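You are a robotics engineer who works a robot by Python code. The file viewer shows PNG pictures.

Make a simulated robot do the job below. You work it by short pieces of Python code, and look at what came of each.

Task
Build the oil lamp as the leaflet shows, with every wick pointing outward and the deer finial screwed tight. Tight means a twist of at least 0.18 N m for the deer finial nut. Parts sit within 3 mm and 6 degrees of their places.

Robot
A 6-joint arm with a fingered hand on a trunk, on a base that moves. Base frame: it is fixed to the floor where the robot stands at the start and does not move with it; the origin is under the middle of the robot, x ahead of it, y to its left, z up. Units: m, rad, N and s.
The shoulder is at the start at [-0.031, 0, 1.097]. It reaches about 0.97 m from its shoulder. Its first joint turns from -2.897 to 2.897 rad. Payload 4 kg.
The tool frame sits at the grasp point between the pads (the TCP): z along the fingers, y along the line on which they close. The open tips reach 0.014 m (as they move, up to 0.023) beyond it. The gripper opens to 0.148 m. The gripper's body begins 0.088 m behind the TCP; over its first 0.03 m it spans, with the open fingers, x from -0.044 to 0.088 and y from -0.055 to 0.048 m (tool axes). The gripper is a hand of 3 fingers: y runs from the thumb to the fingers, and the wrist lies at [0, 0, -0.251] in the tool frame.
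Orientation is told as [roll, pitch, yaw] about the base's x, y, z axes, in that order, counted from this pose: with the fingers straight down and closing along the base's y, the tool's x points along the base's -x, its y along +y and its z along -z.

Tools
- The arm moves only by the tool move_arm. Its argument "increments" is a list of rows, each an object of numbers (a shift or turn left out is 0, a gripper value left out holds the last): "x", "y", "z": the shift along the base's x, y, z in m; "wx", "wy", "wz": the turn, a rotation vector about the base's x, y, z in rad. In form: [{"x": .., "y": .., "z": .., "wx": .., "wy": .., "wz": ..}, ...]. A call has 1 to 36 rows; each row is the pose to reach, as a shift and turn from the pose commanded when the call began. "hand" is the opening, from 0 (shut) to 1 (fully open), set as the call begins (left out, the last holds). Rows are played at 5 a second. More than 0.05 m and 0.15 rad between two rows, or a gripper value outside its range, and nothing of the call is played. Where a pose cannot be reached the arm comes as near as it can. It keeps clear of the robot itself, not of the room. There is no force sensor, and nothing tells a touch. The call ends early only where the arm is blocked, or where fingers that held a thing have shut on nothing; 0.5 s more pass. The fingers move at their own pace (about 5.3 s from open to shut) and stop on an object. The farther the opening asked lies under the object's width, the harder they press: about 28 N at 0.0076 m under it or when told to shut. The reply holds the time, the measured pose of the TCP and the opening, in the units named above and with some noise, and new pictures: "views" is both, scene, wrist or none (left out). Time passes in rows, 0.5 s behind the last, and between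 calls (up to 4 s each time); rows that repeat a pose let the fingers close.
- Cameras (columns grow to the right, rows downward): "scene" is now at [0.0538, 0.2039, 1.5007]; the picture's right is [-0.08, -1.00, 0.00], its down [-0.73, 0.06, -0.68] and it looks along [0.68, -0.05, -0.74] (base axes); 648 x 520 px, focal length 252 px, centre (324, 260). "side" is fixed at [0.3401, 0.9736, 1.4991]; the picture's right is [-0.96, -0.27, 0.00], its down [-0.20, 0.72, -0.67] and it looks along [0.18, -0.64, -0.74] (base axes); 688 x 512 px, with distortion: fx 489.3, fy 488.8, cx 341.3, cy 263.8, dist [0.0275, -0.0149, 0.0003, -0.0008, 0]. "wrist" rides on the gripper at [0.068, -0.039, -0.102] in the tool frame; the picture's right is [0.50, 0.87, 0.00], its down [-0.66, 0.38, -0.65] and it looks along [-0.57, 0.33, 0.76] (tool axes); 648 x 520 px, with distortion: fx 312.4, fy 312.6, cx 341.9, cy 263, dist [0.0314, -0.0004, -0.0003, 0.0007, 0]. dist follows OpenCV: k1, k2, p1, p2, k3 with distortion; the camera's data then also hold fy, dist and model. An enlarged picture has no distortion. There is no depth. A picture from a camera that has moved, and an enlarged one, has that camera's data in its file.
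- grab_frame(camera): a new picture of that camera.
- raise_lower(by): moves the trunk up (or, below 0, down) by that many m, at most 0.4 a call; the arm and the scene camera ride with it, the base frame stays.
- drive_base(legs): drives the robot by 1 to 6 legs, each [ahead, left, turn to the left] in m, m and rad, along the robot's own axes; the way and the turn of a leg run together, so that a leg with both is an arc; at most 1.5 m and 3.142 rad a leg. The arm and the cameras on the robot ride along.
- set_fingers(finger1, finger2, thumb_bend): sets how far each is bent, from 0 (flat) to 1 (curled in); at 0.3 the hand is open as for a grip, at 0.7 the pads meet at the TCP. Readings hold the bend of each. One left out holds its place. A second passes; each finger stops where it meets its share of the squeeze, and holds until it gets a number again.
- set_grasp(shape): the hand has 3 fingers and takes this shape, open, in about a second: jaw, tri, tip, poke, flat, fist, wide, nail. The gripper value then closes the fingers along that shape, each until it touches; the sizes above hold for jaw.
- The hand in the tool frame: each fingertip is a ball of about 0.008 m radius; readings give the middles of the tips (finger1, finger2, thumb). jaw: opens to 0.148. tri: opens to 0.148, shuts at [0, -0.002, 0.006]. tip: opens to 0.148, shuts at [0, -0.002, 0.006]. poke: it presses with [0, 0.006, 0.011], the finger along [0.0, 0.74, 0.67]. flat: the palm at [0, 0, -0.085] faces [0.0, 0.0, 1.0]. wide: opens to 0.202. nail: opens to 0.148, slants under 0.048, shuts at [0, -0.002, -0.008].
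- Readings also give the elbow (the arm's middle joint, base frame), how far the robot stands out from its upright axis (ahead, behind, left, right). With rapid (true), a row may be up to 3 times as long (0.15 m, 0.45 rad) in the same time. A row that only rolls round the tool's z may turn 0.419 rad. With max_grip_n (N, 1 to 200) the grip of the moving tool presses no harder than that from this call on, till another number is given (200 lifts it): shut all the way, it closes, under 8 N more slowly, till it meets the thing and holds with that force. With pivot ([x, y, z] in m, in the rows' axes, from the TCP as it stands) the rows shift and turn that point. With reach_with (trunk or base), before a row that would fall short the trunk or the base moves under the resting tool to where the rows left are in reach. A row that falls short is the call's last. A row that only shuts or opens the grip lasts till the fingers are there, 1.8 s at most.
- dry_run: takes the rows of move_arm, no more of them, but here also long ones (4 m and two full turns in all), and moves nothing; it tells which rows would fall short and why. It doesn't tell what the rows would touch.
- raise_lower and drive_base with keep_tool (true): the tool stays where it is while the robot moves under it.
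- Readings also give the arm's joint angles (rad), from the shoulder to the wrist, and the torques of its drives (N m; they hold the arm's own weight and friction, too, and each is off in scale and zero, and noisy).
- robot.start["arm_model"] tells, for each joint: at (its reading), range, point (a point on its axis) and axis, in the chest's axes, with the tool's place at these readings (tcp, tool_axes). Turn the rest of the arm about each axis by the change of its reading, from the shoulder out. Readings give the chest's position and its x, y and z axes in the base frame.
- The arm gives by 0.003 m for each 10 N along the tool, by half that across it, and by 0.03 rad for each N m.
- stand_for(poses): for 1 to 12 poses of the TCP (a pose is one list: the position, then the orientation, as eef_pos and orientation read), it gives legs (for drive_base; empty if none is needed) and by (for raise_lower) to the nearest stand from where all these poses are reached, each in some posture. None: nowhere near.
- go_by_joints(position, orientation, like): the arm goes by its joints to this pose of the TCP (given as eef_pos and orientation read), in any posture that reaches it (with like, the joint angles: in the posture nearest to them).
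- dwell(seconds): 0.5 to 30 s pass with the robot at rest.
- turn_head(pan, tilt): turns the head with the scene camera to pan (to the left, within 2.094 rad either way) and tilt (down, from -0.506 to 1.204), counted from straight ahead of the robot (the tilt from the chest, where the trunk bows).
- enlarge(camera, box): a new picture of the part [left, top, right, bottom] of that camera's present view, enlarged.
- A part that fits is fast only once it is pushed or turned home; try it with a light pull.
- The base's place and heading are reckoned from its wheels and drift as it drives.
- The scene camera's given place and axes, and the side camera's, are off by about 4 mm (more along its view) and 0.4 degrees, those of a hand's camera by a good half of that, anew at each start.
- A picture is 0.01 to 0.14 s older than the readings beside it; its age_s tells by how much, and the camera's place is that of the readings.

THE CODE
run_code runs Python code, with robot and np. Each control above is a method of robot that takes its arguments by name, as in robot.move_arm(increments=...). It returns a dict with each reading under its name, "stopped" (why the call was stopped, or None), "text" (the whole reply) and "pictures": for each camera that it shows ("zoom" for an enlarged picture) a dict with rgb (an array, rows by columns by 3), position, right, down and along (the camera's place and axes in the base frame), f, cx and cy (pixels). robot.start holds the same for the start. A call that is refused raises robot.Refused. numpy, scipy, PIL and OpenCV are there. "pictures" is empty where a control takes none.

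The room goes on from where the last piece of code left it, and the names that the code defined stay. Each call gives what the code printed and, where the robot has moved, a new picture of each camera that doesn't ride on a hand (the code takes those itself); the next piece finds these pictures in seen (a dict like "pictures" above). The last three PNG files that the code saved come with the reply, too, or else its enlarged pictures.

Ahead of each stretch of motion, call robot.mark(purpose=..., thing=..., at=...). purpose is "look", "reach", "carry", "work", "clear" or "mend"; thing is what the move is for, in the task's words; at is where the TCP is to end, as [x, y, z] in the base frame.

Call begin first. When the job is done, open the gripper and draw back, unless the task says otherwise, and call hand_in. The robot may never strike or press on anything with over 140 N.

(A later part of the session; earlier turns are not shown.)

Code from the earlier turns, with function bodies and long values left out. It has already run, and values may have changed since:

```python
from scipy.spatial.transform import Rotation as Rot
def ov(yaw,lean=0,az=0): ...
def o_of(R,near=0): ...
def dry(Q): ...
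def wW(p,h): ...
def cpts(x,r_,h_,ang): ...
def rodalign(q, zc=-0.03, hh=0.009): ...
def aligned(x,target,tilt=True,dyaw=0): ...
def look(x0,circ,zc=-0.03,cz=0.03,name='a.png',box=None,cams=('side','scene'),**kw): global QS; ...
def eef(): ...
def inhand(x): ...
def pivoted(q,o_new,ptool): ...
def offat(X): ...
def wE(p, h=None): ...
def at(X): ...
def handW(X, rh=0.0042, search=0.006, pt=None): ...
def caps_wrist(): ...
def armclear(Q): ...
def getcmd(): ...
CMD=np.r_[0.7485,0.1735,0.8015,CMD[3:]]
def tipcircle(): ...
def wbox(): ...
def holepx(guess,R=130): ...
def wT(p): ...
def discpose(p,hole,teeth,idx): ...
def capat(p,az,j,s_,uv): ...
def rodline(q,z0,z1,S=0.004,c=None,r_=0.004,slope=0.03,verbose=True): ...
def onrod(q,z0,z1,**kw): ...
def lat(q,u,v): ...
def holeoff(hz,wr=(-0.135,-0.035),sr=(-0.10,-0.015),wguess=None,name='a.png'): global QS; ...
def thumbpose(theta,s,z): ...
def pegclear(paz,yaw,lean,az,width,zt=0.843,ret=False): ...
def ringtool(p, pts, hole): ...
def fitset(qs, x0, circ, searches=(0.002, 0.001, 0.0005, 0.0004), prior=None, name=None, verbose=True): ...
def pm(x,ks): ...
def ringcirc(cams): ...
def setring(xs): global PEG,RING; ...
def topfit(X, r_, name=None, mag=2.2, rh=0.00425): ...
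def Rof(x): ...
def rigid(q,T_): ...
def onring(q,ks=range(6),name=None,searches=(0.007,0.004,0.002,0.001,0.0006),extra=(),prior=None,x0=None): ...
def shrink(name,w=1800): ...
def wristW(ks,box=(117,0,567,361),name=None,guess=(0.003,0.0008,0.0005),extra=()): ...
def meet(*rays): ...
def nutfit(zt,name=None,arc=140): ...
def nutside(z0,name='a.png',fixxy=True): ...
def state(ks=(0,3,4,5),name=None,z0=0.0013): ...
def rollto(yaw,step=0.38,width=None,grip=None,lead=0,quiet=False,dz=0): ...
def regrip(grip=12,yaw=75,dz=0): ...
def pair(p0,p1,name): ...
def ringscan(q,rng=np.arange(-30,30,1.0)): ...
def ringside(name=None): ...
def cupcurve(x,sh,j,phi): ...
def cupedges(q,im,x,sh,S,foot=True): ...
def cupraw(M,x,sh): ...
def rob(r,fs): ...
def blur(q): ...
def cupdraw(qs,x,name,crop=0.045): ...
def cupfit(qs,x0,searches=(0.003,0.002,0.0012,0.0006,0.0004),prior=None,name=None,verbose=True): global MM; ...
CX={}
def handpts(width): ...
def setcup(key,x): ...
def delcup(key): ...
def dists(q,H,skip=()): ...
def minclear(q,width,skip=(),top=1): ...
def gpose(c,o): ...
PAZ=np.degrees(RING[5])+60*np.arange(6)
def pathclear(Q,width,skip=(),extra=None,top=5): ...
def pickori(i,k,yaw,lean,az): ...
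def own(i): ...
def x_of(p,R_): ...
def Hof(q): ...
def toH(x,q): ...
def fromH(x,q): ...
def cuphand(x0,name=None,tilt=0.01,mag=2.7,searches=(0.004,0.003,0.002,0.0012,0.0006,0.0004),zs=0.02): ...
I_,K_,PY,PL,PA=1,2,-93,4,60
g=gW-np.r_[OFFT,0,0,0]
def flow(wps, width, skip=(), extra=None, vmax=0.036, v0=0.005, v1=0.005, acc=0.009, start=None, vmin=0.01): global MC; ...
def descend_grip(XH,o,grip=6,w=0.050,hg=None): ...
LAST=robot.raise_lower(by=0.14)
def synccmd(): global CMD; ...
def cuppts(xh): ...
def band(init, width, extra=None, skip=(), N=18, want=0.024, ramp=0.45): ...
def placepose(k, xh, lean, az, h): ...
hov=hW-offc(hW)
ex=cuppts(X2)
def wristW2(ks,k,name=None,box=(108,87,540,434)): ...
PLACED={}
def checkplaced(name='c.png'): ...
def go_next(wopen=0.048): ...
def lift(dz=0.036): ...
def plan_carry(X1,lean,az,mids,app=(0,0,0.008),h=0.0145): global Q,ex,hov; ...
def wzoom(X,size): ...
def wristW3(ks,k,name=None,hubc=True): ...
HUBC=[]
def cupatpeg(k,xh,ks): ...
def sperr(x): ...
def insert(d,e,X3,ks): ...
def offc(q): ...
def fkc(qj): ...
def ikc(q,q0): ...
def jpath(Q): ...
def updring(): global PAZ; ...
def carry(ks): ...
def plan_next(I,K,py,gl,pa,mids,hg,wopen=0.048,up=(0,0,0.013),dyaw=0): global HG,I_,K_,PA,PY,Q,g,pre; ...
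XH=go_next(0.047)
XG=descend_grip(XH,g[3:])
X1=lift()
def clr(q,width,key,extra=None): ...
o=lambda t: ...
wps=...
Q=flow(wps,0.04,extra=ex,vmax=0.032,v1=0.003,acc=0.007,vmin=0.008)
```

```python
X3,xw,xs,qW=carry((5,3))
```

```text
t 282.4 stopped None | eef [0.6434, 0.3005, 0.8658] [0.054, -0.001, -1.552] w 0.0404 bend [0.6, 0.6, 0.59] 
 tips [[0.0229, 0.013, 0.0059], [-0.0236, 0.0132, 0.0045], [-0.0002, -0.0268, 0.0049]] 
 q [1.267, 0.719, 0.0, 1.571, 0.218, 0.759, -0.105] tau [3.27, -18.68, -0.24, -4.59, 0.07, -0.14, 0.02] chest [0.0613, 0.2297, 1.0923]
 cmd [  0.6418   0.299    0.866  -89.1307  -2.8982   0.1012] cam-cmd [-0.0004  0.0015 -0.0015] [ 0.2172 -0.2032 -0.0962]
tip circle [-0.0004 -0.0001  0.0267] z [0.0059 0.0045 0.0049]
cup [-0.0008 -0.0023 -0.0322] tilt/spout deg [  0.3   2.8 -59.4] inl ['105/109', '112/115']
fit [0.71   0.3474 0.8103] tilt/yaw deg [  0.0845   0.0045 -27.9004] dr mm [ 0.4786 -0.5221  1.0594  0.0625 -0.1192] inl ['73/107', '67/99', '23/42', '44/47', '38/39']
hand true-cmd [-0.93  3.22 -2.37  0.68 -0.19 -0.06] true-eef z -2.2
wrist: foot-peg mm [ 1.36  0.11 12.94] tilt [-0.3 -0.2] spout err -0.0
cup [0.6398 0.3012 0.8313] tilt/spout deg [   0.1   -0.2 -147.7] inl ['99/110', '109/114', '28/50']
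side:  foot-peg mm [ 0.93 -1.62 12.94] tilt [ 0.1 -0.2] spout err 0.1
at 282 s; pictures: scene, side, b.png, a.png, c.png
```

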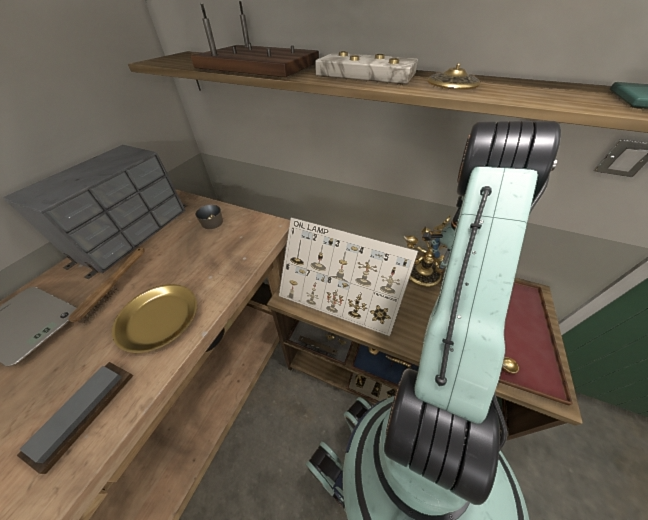

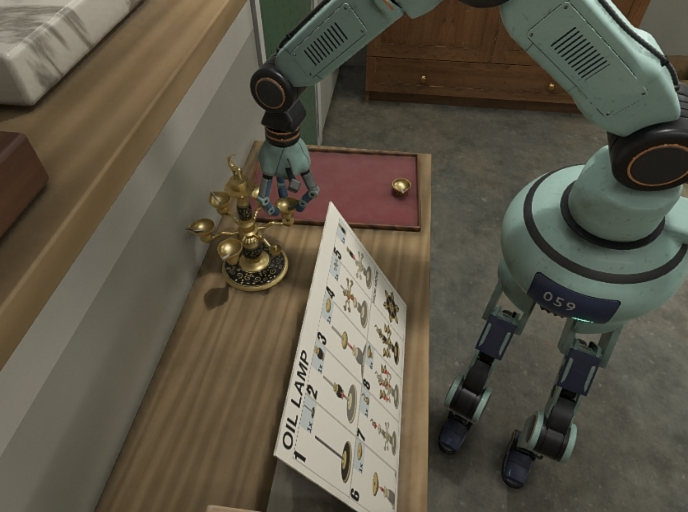

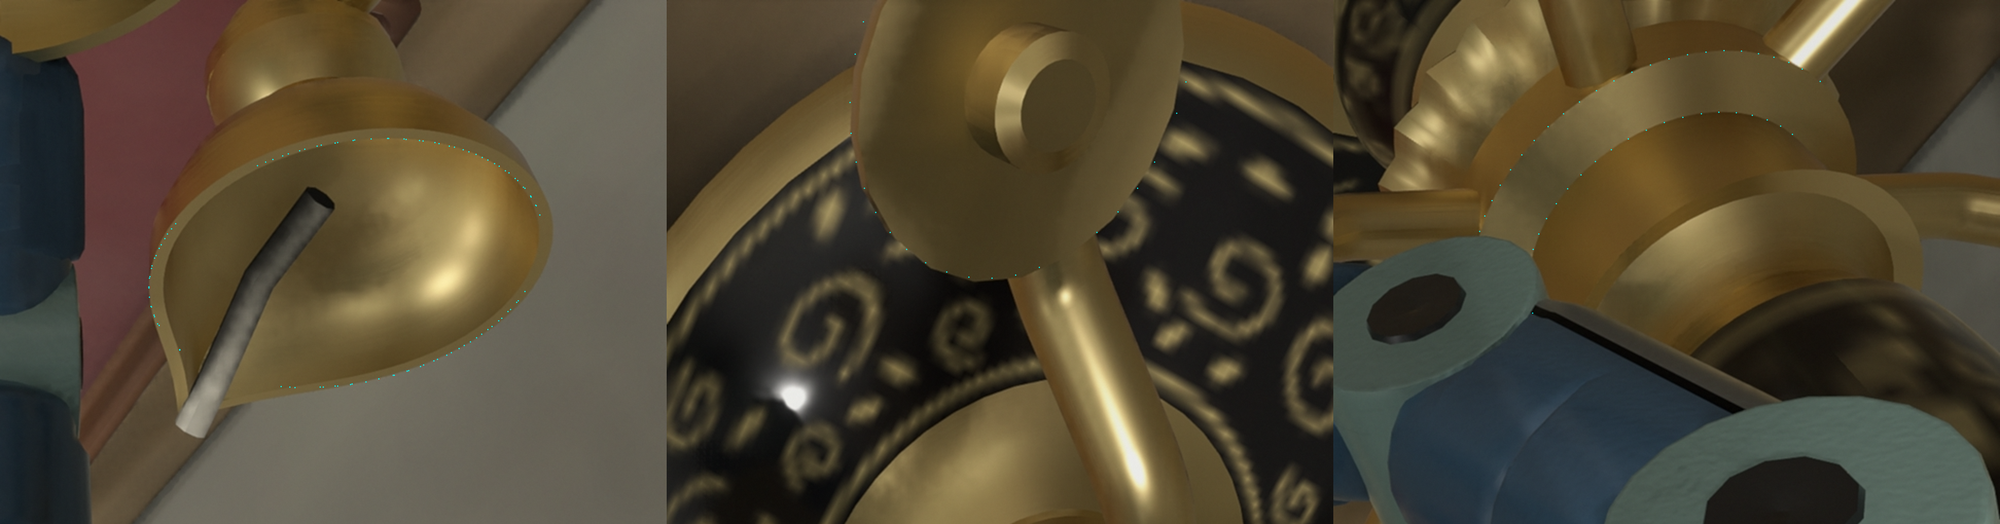

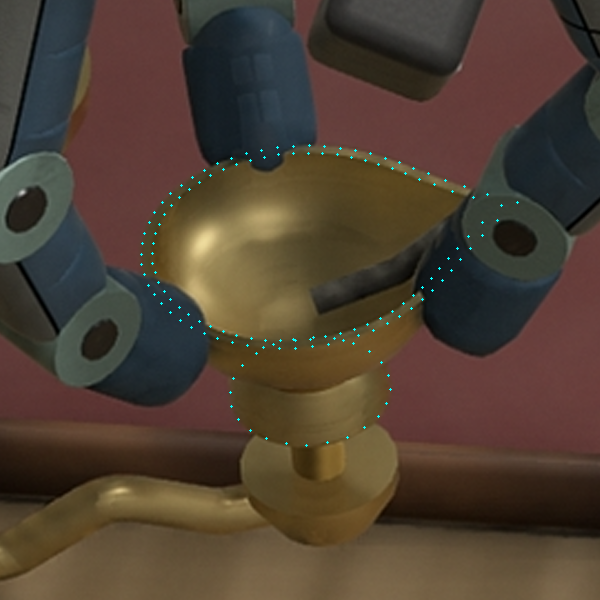

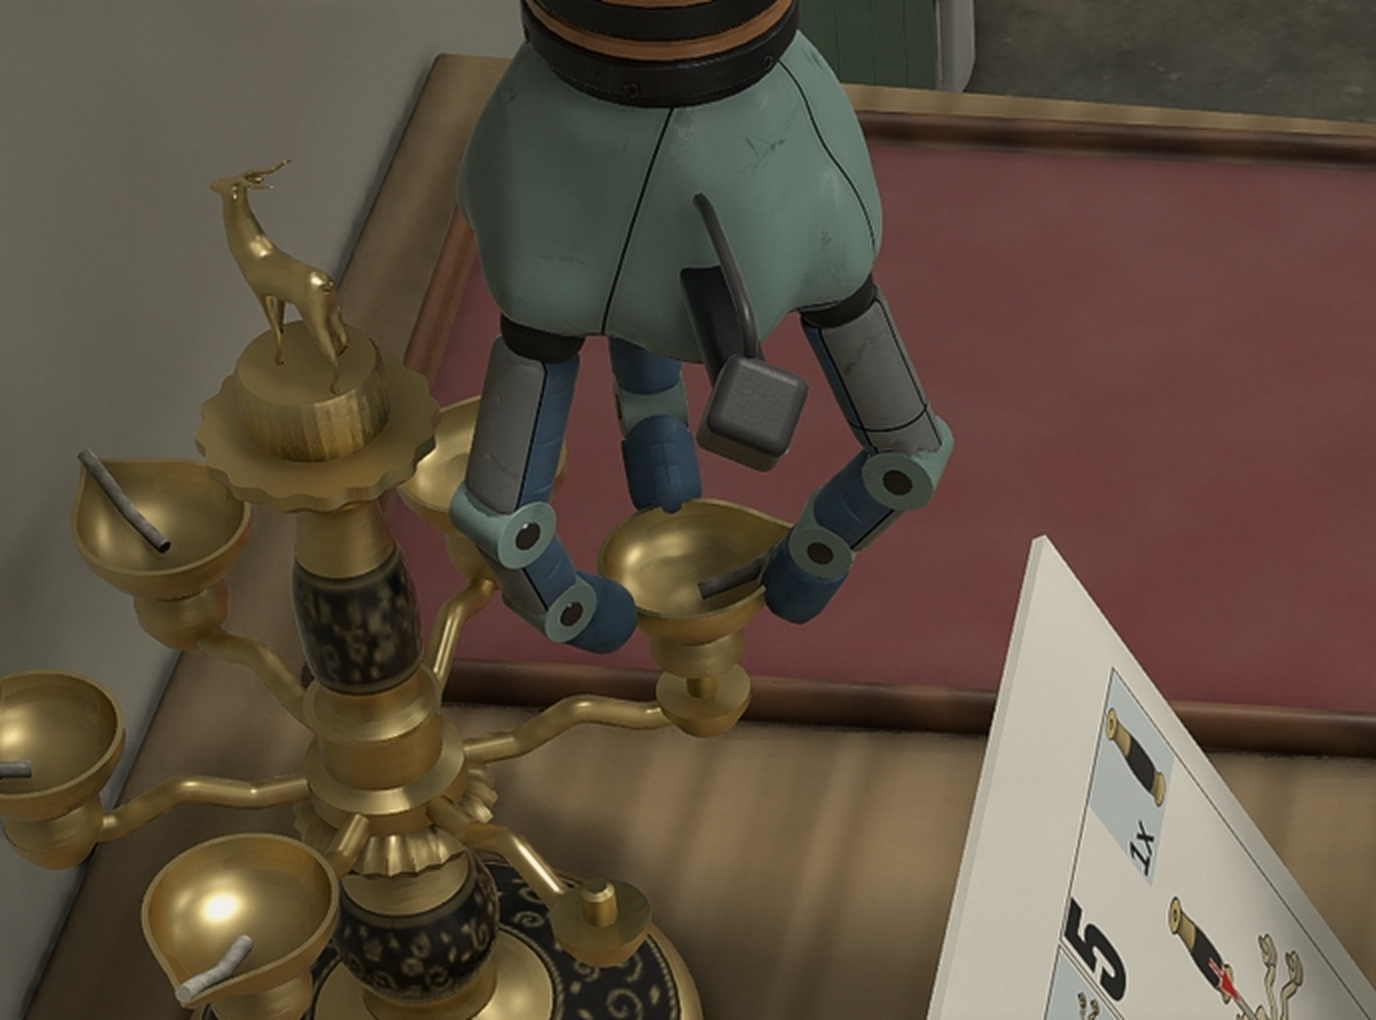

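```python
GZ=0.0012
def wristW3(ks,k,name=None,hubc=True):
    qs=[];circ=[]
    for j in ks:
        c=ringcirc({})[j][0]
        if j in PLACED:
            c=Rof(RING).T@(PLACED[j][:3]-RING[:3]);c[2]=0.0104+0.0286;cs=[(c,0.0224,2,178),(c,0.0208,3,178)];sz=0.075
        else: cs=[(c,0.0119,0,80 if j==k else 175)];sz=0.05
        q=wzoom(RING[:3]+Rof(RING)@c,sz)
        if q is not None: qs.append(q);circ+=[c_+((len(qs)-1,),) for c_ in cs]
    q=wzoom(RING[:3]+[0,0,0.015],0.07)
    if q is not None and hubc: qs.append(q);circ+=[(np.array([0,0,h_]),r_,4+i,80,(len(qs)-1,)) for i,(r_,h_) in enumerate(HUBC)]
    pE=eef()[0];guess=offat(pE)-offc(CMD)[:3]-[0,0.0,0.0012]+GD
    x1=fitset(qs,RING+np.r_[guess,0,0,0],circ,searches=SRCH,prior=np.r_[[.002]*3,[.0007]*3],name=name)
    if name: shrink(name,2000)
    R_=Rof(RING)@Rof(x1).T;TW=(R_,RING[:3]-R_@x1[:3]);tcpW=TW[0]@(pE+offat(pE))+TW[1];Rt=TW[0]@Rot.from_euler('z',0.0063).as_matrix()@eef()[1]
    qW=np.r_[tcpW,o_of(Rt,CMD[3])];print('guess',(RING[:3]+guess).round(4),'hand true-cmd',((qW-CMD)*[1e3,1e3,1e3,1,1,1]).round(2),'true-eef z %.1f'%((tcpW[2]-pE[2])*1e3));return qW
GD=np.zeros(3);SRCH=(0.002,0.0015,0.001,0.0006,0.0004)
r=cupatpeg(4,X3,(3,))
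GD=np.array([-0.0018,0.0003,0.0005]);SRCH=(0.001,0.0007,0.0006,0.0004)
r=cupatpeg(4,X3,(5,3))
```

```text
fit [0.7112 0.3472 0.8086] tilt/yaw deg [  0.0827   0.0864 -27.6846] dr mm [-0.0119  0.1407 -0.1069] inl ['43/45', '43/46', '38/41']
guess [0.7097 0.3461 0.8075] hand true-cmd [-2.29  3.59 -0.71  0.47 -0.18 -0.13] true-eef z -0.5
wrist: foot-peg mm [-0.01  0.53 14.6 ] tilt [-0.3 -0.3] spout err -0.3
cup [0.639  0.303  0.8329] tilt/spout deg [   0.1   -0.3 -147.9] inl ['99/111', '108/113', '45/50']
side:  foot-peg mm [ 0.1   0.19 14.6 ] tilt [ 0.1 -0.3] spout err -0.1
fit [0.7097 0.3466 0.8087] tilt/yaw deg [  0.0945   0.0628 -27.7756] dr mm [ 0.3112 -0.0681  0.6605  0.234   0.0096] inl ['44/69', '21/44', '7/11', '9/14', '2/6']
guess [0.7079 0.3464 0.808 ] hand true-cmd [-0.73  4.16 -0.75  0.56 -0.2  -0.11] true-eef z -0.6
wrist: foot-peg mm [ 1.56  1.08 14.56] tilt [-0.3 -0.3] spout err -0.2
cup [0.639  0.303  0.8329] tilt/spout deg [   0.1   -0.3 -147.8] inl ['98/110', '109/113', '41/50']
side:  foot-peg mm [ 0.11  0.14 14.56] tilt [ 0.1 -0.3] spout err -0.0
at 282 s; pictures: b.png, a.png
```

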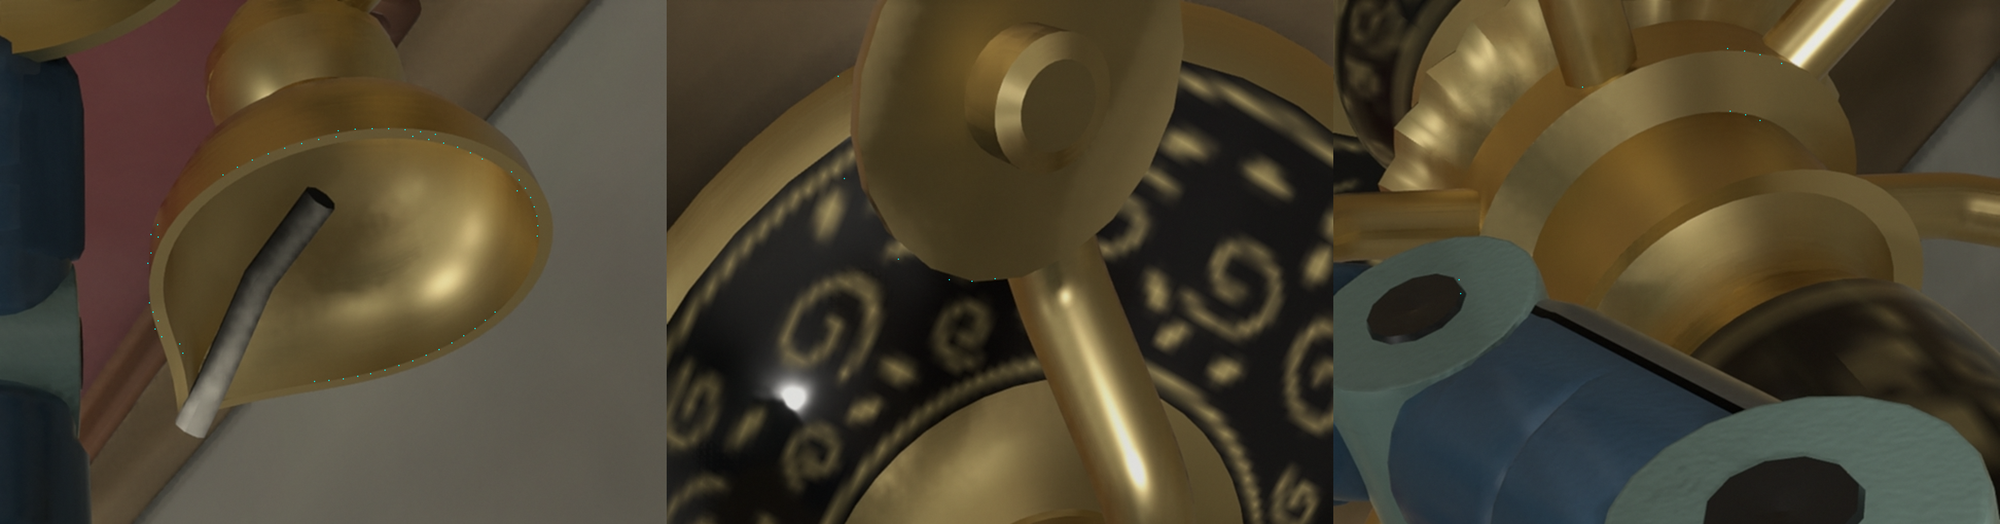

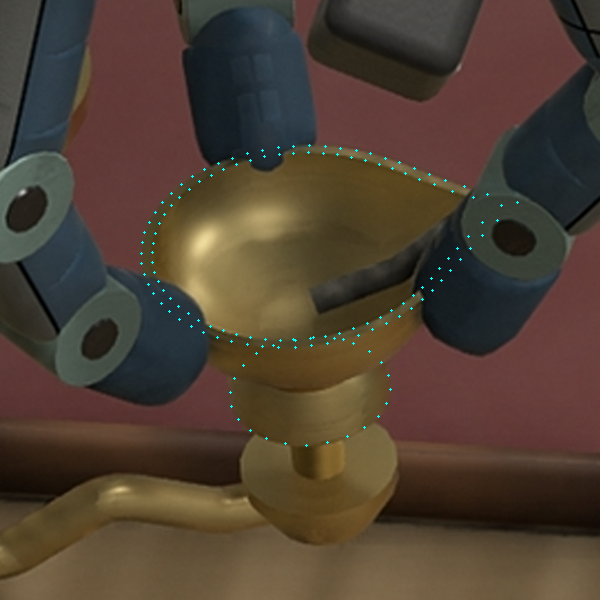

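```python
GD=np.array([0.0013,0.0008,0.0011]);SRCH=(0.0013,0.001,0.0007,0.0005,0.0004)
r=cupatpeg(4,X3,(5,3))
SRCH=(0.002,0.0015,0.001,0.0006,0.0004)
xw,xs,qW=insert(np.array([0.0,0.0003,0.0146]),0.0,X3,(3,))
```

```text
fit [0.7111 0.3472 0.8087] tilt/yaw deg [  0.0445   0.0964 -27.7575] dr mm [ 0.022   0.1338  0.1818  0.1414 -0.1044] inl ['120/132', '110/116', '40/44', '44/47', '38/41']
guess [0.711  0.3469 0.8086] hand true-cmd [-2.12  3.52 -0.79  0.54 -0.15 -0.14] true-eef z -0.6
wrist: foot-peg mm [ 0.15  0.46 14.53] tilt [-0.3 -0.3] spout err -0.2
cup [0.639  0.3029 0.8329] tilt/spout deg [   0.2   -0.3 -148. ] inl ['99/111', '109/113', '43/50']
side:  foot-peg mm [ 0.11  0.1  14.53] tilt [ 0.2 -0.3] spout err -0.2
tau [2.55, -18.34, -0.43, -4.16, 0.05, -0.01, 0.07]
cup [-0.0013 -0.0017 -0.0318] tilt/spout deg [  0.9   1.4 -58.4] inl ['102/107', '109/113']
fit [0.7092 0.3467 0.8077] tilt/yaw deg [  0.0842   0.0892 -27.6994] dr mm [-0.0309  0.1728 -0.0677] inl ['45/48', '42/47', '39/40']
guess [0.711  0.3469 0.8086] hand true-cmd [-3.18  2.76 -0.24  0.54 -0.24 -0.08] true-eef z 0.3
wrist: foot-peg mm [-0.21 -0.07  7.11] tilt [-1.7 -0.8] spout err 0.8
cup [0.6386 0.3026 0.8254] tilt/spout deg [  -1.4   -1.  -146.9] inl ['103/115', '113/120', '49/50']
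side:  foot-peg mm [-0.24 -0.29  7.11] tilt [-1.4 -1. ] spout err 0.9
tau [3.03, -18.35, -0.36, -4.56, -0.04, -0.14, 0.03]
cup [-0.0009 -0.0023 -0.0317] tilt/spout deg [  0.1   2.4 -58. ] inl ['103/110', '113/115']
fit [0.7087 0.3477 0.8082] tilt/yaw deg [  0.0927   0.0701 -27.7824] dr mm [-0.0306  0.1342 -0.1092] inl ['42/46', '40/47', '35/35']
guess [0.711  0.3469 0.8086] hand true-cmd [-2.19  3.24 -0.41  0.56 -0.08  0.16] true-eef z -0.2
wrist: foot-peg mm [ 0.21 -0.01 -0.54] tilt [-0.5  0.2] spout err 0.3
cup [0.639  0.3026 0.8178] tilt/spout deg [  -0.1    0.  -148. ] inl ['106/114', '115/122', '30/39']
side:  foot-peg mm [ 0.12 -0.28 -0.54] tilt [-0.1  0. ] spout err -0.2
at 285 s; pictures: scene, side, b.png, a.png
```

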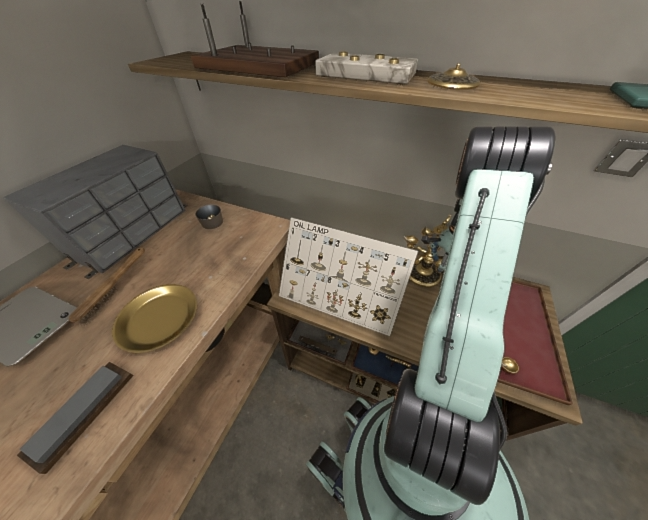

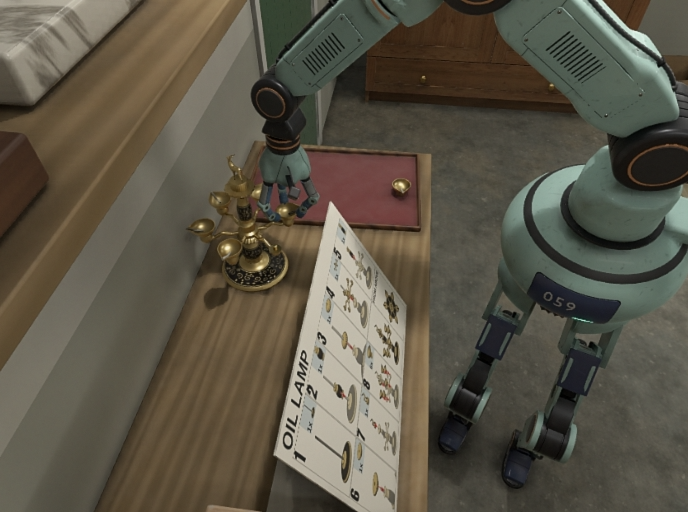

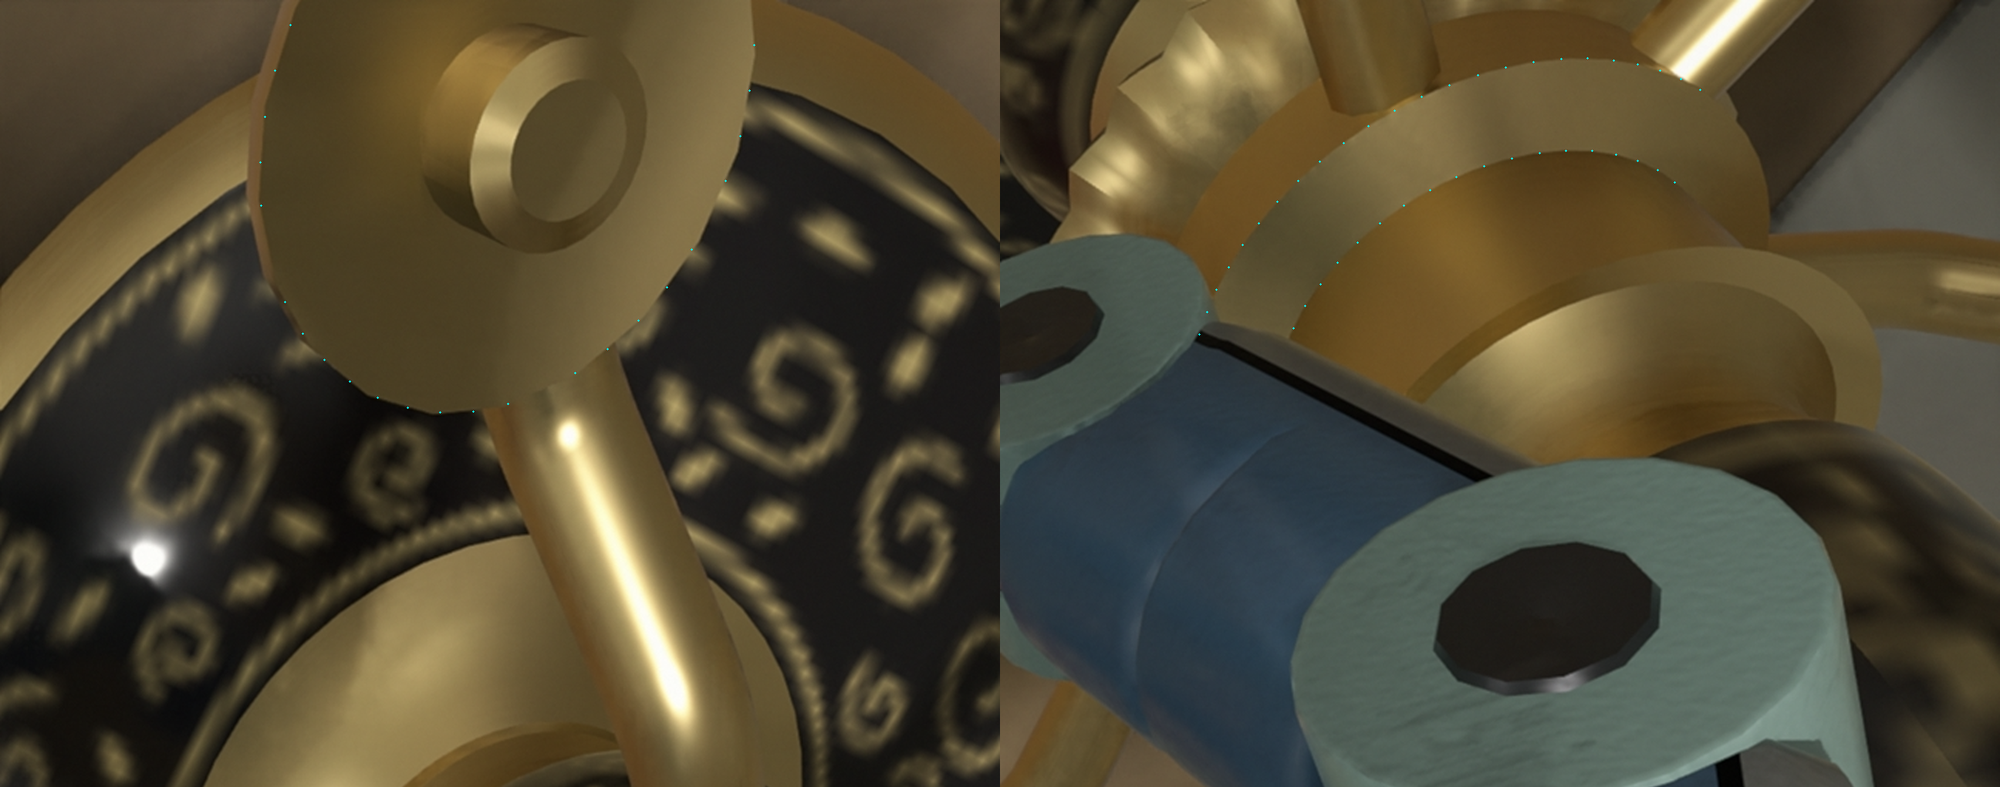

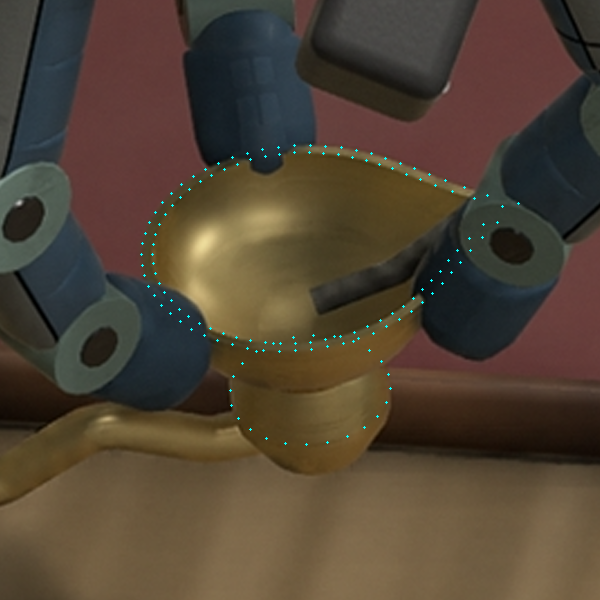

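```python
PLACED[K_]=np.r_[xs[:2],PEG[K_][2],0,0,xs[5]];setcup('k%d'%K_,PLACED[K_])
for yaw,lean,az in [(-84,3,170),(-86,2.5,160),(-88,2,150),(-90,1.5,150),(-150,2.5,130)]:
    q=gpose(PEG[3],ov(yaw,lean,az))
    print(yaw,lean,az,minclear(q+[0,0,0.0145,0,0,0],0.04,top=3),'leaflet',clr(q+[0,0,0.0145,0,0,0],0.047,'leaflet'),clr(q,0.047,'leaflet'))
    for p in [(0.61,0.24,0.895),(0.625,0.28,0.897),(0.63,0.31,0.897),(0.63,0.34,0.895),(0.632,0.365,0.885)]:
        q=np.r_[p,ov(yaw,lean,az)];print('    ',p,minclear(q,0.04,top=3),clr(q,0.04,'leaflet'))
```

```text
-84 3 170 [(7.5, 'plate', 'f2'), (12.0, 'plate2', 'f2'), (18.1, 'slim', 'f2')] leaflet 33.5 33.5
     (0.61, 0.24, 0.895) [(32.9, 'k4w', 'f1'), (37.7, 'k4', 'f1'), (57.2, 'k4f', 'f1')] 59.3
     (0.625, 0.28, 0.897) [(29.5, 'plate', 'f1'), (32.5, 'k4w', 'th'), (35.9, 'k4', 'f1')] 39.9
     (0.63, 0.31, 0.897) [(21.9, 'plate', 'f1'), (28.4, 'plate2', 'f1'), (32.0, 'deer', 'f1')] 37.2
     (0.63, 0.34, 0.895) [(25.8, 'deer', 'palm'), (29.6, 'plate', 'f2'), (32.5, 'head', 'palm')] 38.8
     (0.632, 0.365, 0.885) [(14.4, 'plate', 'f2'), (20.9, 'plate2', 'f2'), (21.0, 'deer', 'palm')] 36.4
-86 2.5 160 [(8.4, 'plate', 'f2'), (13.1, 'plate2', 'f2'), (19.2, 'slim', 'f2')] leaflet 33.9 33.9
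     (0.61, 0.24, 0.895) [(33.0, 'k4w', 'f1'), (37.5, 'k4', 'f1'), (57.0, 'k4f', 'f1')] 58.5
     (0.625, 0.28, 0.897) [(27.8, 'plate', 'f1'), (32.7, 'k4w', 'th'), (34.6, 'plate2', 'f1')] 41.3
     (0.63, 0.31, 0.897) [(20.0, 'plate', 'f1'), (26.6, 'plate2', 'f1'), (29.9, 'deer', 'f1')] 40.2
     (0.63, 0.34, 0.895) [(25.1, 'deer', 'palm'), (30.5, 'plate', 'f1'), (31.7, 'head', 'palm')] 42.0
     (0.632, 0.365, 0.885) [(15.8, 'plate', 'f2'), (19.8, 'deer', 'palm'), (22.2, 'plate2', 'f2')] 35.8
-88 2 150 [(9.3, 'plate', 'f2'), (14.2, 'plate2', 'f2'), (20.0, 'deer', 'palm')] leaflet 34.5 34.5
     (0.61, 0.24, 0.895) [(33.1, 'k4w', 'f1'), (37.4, 'k4', 'f1'), (56.9, 'k4f', 'f1')] 58.4
     (0.625, 0.28, 0.897) [(26.1, 'plate', 'f1'), (32.8, 'k4w', 'th'), (33.0, 'plate2', 'f1')] 43.3
     (0.63, 0.31, 0.897) [(18.0, 'plate', 'f1'), (24.8, 'plate2', 'f1'), (27.7, 'deer', 'f1')] 43.4
     (0.63, 0.34, 0.895) [(23.8, 'deer', 'palm'), (28.7, 'plate', 'f1'), (30.9, 'head', 'palm')] 45.4
     (0.632, 0.365, 0.885) [(17.2, 'plate', 'f2'), (18.6, 'deer', 'palm'), (23.6, 'plate2', 'f2')] 35.4
-90 1.5 150 [(10.4, 'plate', 'f2'), (15.6, 'plate2', 'f2'), (19.0, 'deer', 'palm')] leaflet 35.0 35.0
     (0.61, 0.24, 0.895) [(33.4, 'k4w', 'f1'), (37.5, 'k4', 'f1'), (57.0, 'plate', 'f1')] 59.2
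     (0.625, 0.28, 0.897) [(24.8, 'plate', 'f1'), (31.8, 'plate2', 'f1'), (32.9, 'deer', 'f1')] 45.8
     (0.63, 0.31, 0.897) [(16.2, 'plate', 'f1'), (23.0, 'plate2', 'f1'), (25.5, 'deer', 'f1')] 46.6
     (0.63, 0.34, 0.895) [(22.7, 'deer', 'palm'), (26.9, 'plate', 'f1'), (30.5, 'head', 'palm')] 46.0
     (0.632, 0.365, 0.885) [(17.5, 'deer', 'palm'), (18.8, 'plate', 'f2'), (25.2, 'plate2', 'f2')] 35.1
-150 2.5 130 [(8.4, 'plate', 'f1'), (13.1, 'plate2', 'f1'), (19.2, 'slim', 'f1')] leaflet 57.4 57.0
     (0.61, 0.24, 0.895) [(35.4, 'k4w', 'th'), (36.9, 'deer', 'cam'), (38.0, 'head', 'cam')] 91.5
     (0.625, 0.28, 0.897) [(24.5, 'head', 'cam'), (25.3, 'deer', 'cam'), (31.1, 'k4w', 'th')] 70.5
     (0.63, 0.31, 0.897) [(8.1, 'plate', 'f1'), (15.1, 'plate2', 'f1'), (15.8, 'deer', 'f1')] 61.3
     (0.63, 0.34, 0.895) [(-7.9, 'plate', 'f1'), (-1.1, 'deer', 'f1'), (-1.0, 'nut', 'f1')] 59.4
     (0.632, 0.365, 0.885) [(-5.6, 'plate', 'f1'), (0.9, 'plate2', 'f1'), (4.0, 'nut', 'f1')] 53.9
at 285 s; pictures: none, as the robot has not moved
```

```python
I_,K_,PY,PA,HG=5,3,-87,160,0.026
gW=gpose(CX[5][:3],pickori(5,3,PY,2.2,PA));g=gW-offc(gW);pre=g+[0,0,0.025,0,0,0];print(g,minclear(gW,0.05,skip=own(5)))
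S=CMD+[-0.0005,-0.0003,0.014,0,0,0];o=lambda t:CMD[3:]+(g[3:]-CMD[3:])*t
Q=flow([S,np.r_[0.632,0.282,0.879,o(0.04)],np.r_[0.60,0.232,0.882,o(0.25)],np.r_[0.52,0.115,0.842,o(0.7)],pre+[0.003,0.004,0.014,0,0,0],pre],0.047,vmin=0.008);dry(Q)
print([minclear(q+offc(q),0.047)[0][:2] for q in Q]);print([clr(q+offc(q),0.047,'leaflet') for q in Q]);print(jpath(list(Q)+[g])[[0,5,10,-2,-1]].round(2))
```

```text
[   0.4519    0.0229    0.7395 -133.1592   -0.8892    2.0123] [(16.5, 'floor', 'th')]
clear mm: [('k4', (-0.5, 'th', 0)), ('k4w', (0.3, 'th', 3)), ('plate', (7.1, 'f1', 6)), ('c5w', (12.0, 'th', 119)), ('plate2', (12.0, 'f1', 5)), ('k4f', (13.3, 'th', 0))]
rows 16
forearm-shelf (np.float64(0.0454), 2, np.float64(0.18)) forearm-leaflet (np.float64(0.1376), 0, np.float64(0.0)) last reach 0.412
dry: every row is in reach
[(-0.1, 'k4'), (1.9, 'k4w'), (6.1, 'k4w'), (13.7, 'k4w'), (18.7, 'k4w'), (20.6, 'k4w'), (38.7, 'k4w'), (61.3, 'k4w'), (90.0, 'k4w'), (120.6, 'k4w'), (98.2, 'c5'), (73.8, 'c5'), (51.3, 'c5w'), (32.6, 'c5w'), (18.3, 'c5w'), (10.7, 'c5w')]
[36.8, 37.2, 37.2, 37.3, 39.8, 48.2, 64.0, 85.1, 108.2, 132.4, 157.1, 181.8, 205.1, 220.9, 228.2, 230.1]
[[ 1.27  0.73  0.    1.57  0.22  0.75 -0.09]
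 [ 1.38  0.64  0.    1.72  0.23  0.73 -0.05]
 [ 1.66  0.65  0.    1.97  0.3   0.52 -0.02]
 [ 1.84  0.82  0.    2.02  0.41  0.34 -0.15]
 [ 1.83  0.88  0.    2.    0.47  0.3  -0.2 ]]
at 285 s; pictures: scene, side
```

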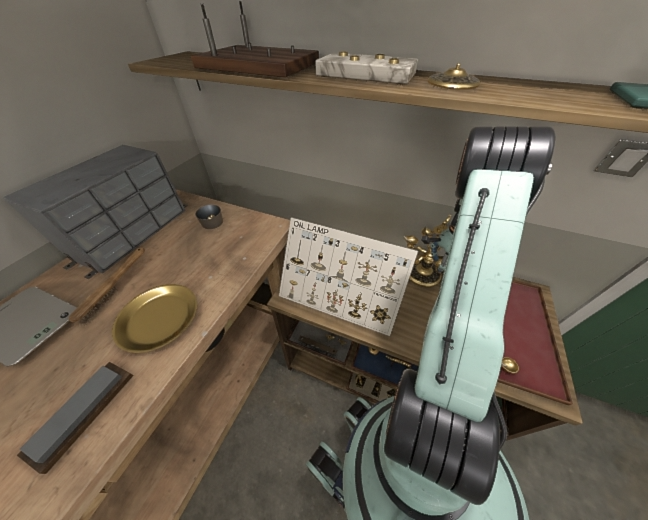

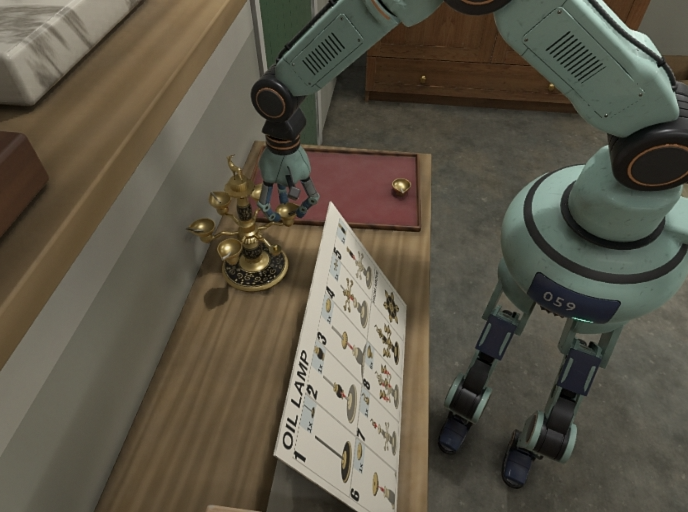

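```python
XH=go_next(0.047)
```

```text
t 289.3 stopped None | eef [0.4512, 0.0236, 0.7637] [0.038, -0.015, -2.32] w 0.0478 bend [0.58, 0.58, 0.57] 
 tips [[0.0269, 0.0166, 0.0059], [-0.0272, 0.0158, 0.0049], [-0.0002, -0.0314, 0.0062]] 
 q [1.84, 0.82, 0.0, 2.025, 0.412, 0.333, -0.15] tau [3.03, -16.36, -0.28, -2.98, -0.02, -0.13, 0.04] chest [0.0615, 0.2296, 1.0923]
 cmd [   0.4519    0.0229    0.7645 -133.1592   -0.8892    2.0123] cam-cmd [-0.0001  0.0008 -0.002 ] [ 0.1309 -0.0587  0.0496]
peg 2 off mm [ 0.1 -0.2 -0. ] tilt [-0.1  0.1] spout err -1.0 ['130/140', '130/140', '15/50']
peg 1 off mm [ 0.1 -0.6  0. ] tilt [-0.3  0.1] spout err 0.7 ['107/140', '109/140', '12/41']
peg 0 off mm [-0.2 -0.2  0. ] tilt [0. 0.] spout err -0.5 ['116/130', '88/136', '16/38']
peg 5 off mm [-0.2  0.2  0. ] tilt [0.1 0.1] spout err -1.9 ['111/117', '76/114', '17/42']
peg 4 off mm [-0.3  0.1 -0. ] tilt [0.  0.2] spout err -0.0 ['139/140', '137/140', '13/40']
cup [-0.0028 -0.0019 -0.0558] tilt/spout deg [   0.8    2.  -121.2] inl ['140/140', '140/140']
vs expected mm [-2.0661 -0.0725  1.2007]
at 289 s; pictures: scene, side, c.png
```

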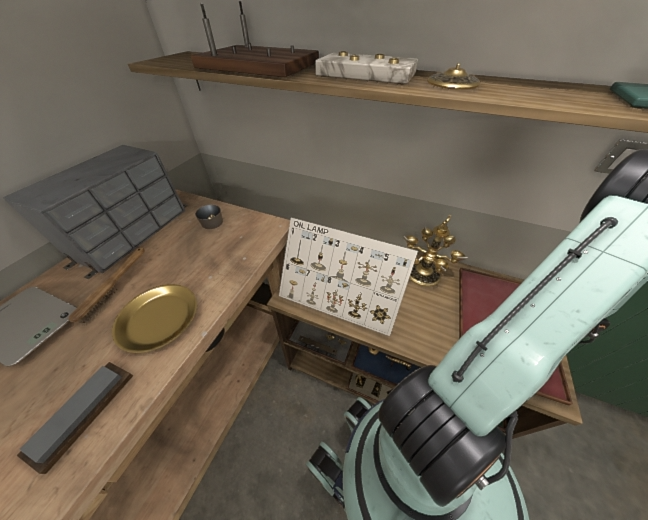

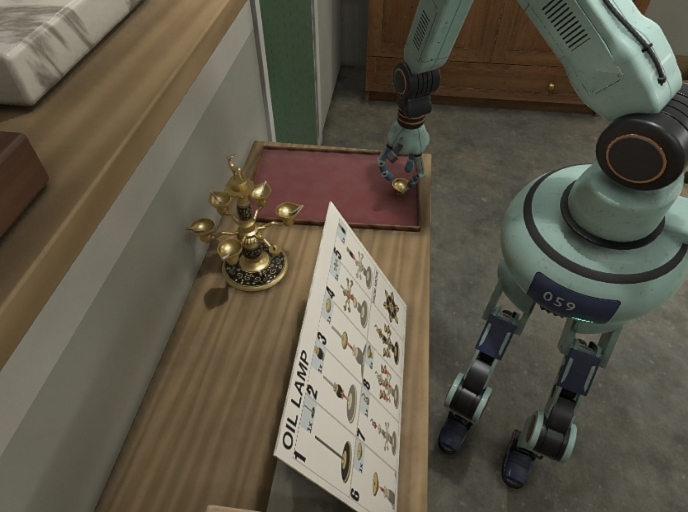

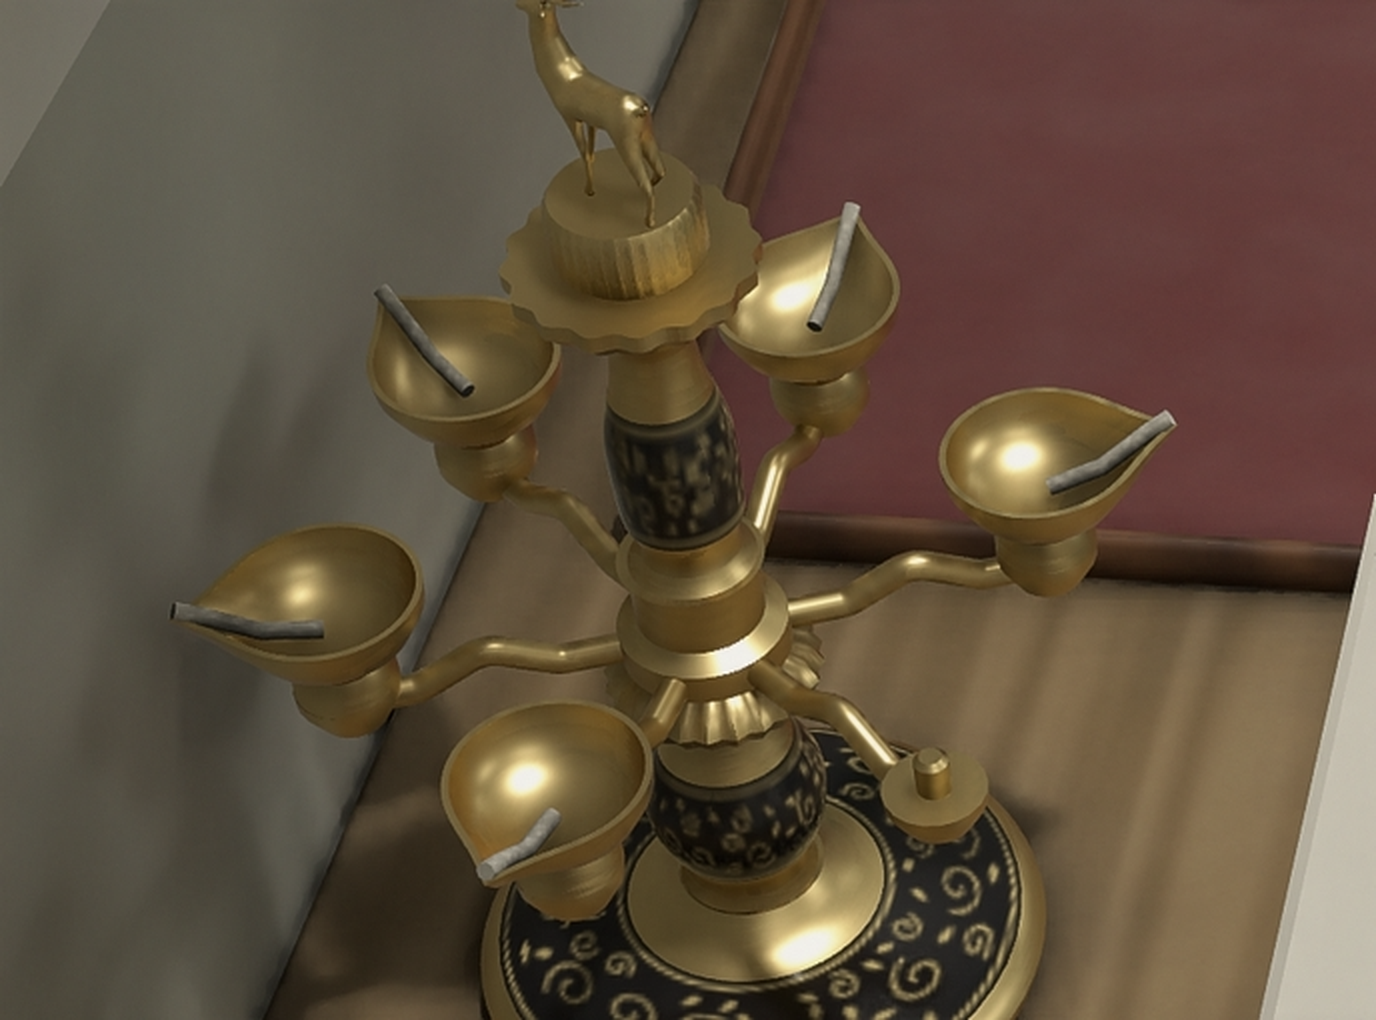

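```python
XG=descend_grip(XH,g[3:])
assert abs(XG[2]+0.031)<0.004
X1=lift();updring();print(X1,PAZ,PEG[3])
```

```text
cup [ 0.0006 -0.0006 -0.033 ] tilt/spout deg [   0.9    2.  -121.1] inl ['140/140', '140/140']
grip centre error mm [ 0.9858  0.3051 -1.0385] tau [3.28, -16.65, -0.37, -2.58, 0.04, -0.12, 0.01]
t 291.7 stopped None | eef [0.4531, 0.0258, 0.7417] [0.04, -0.016, -2.32] w 0.0394 bend [0.61, 0.59, 0.59] 
 tips [[0.022, 0.0124, 0.0057], [-0.025, 0.0138, 0.006], [-0.0001, -0.0264, 0.0066]] 
 q [1.824, 0.876, 0.0, 2.009, 0.468, 0.293, -0.192] tau [2.91, -16.06, -0.33, -3.05, -0.02, -0.06, 0.0] chest [0.0613, 0.2297, 1.0923]
 cmd [   0.4532    0.0245    0.74   -133.1592   -0.8892    2.0123] cam-cmd [-0.001   0.0009  0.    ] [ 0.1316 -0.1267  0.2935]
tip circle [-0.0019  0.0003  0.0268] z [0.0057 0.006  0.0066]
cup [ 0.0004 -0.001  -0.0327] tilt/spout deg [   3.2    1.7 -122.6] inl ['102/109', '111/120']
t 293.1 stopped None | eef [0.4534, 0.0239, 0.7756] [0.038, -0.016, -2.32] w 0.0396 bend [0.61, 0.59, 0.59] 
 tips [[0.022, 0.0124, 0.0057], [-0.025, 0.0138, 0.006], [-0.0001, -0.0264, 0.0066]] 
 q [1.836, 0.792, 0.0, 2.025, 0.382, 0.356, -0.115] tau [3.17, -15.76, -0.38, -2.94, -0.07, -0.06, 0.07] chest [0.0613, 0.2296, 1.0923]
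 cmd [   0.4532    0.0245    0.776  -133.1592   -0.8892    2.0123] cam-cmd [ 0.0009 -0.0008 -0.0025] [ 0.21   -0.0607  0.2036]
tip circle [-0.0019  0.0003  0.0268] z [0.0057 0.006  0.0066]
cup [ 0.0004 -0.001  -0.0328] tilt/spout deg [   3.2    1.6 -122.5] inl ['101/106', '112/120']
fit [0.7078 0.3463 0.8078] tilt/yaw deg [  0.0941   0.0724 -27.9673] dr mm [0.108] inl ['70/80']
[ 0.0004 -0.001  -0.0328  0.0563  0.0287 -2.1381] [-27.9673  32.0327  92.0327 152.0327 212.0327 272.0327] [0.6358 0.3845 0.8182]
at 293 s; pictures: scene, side, a.png
```

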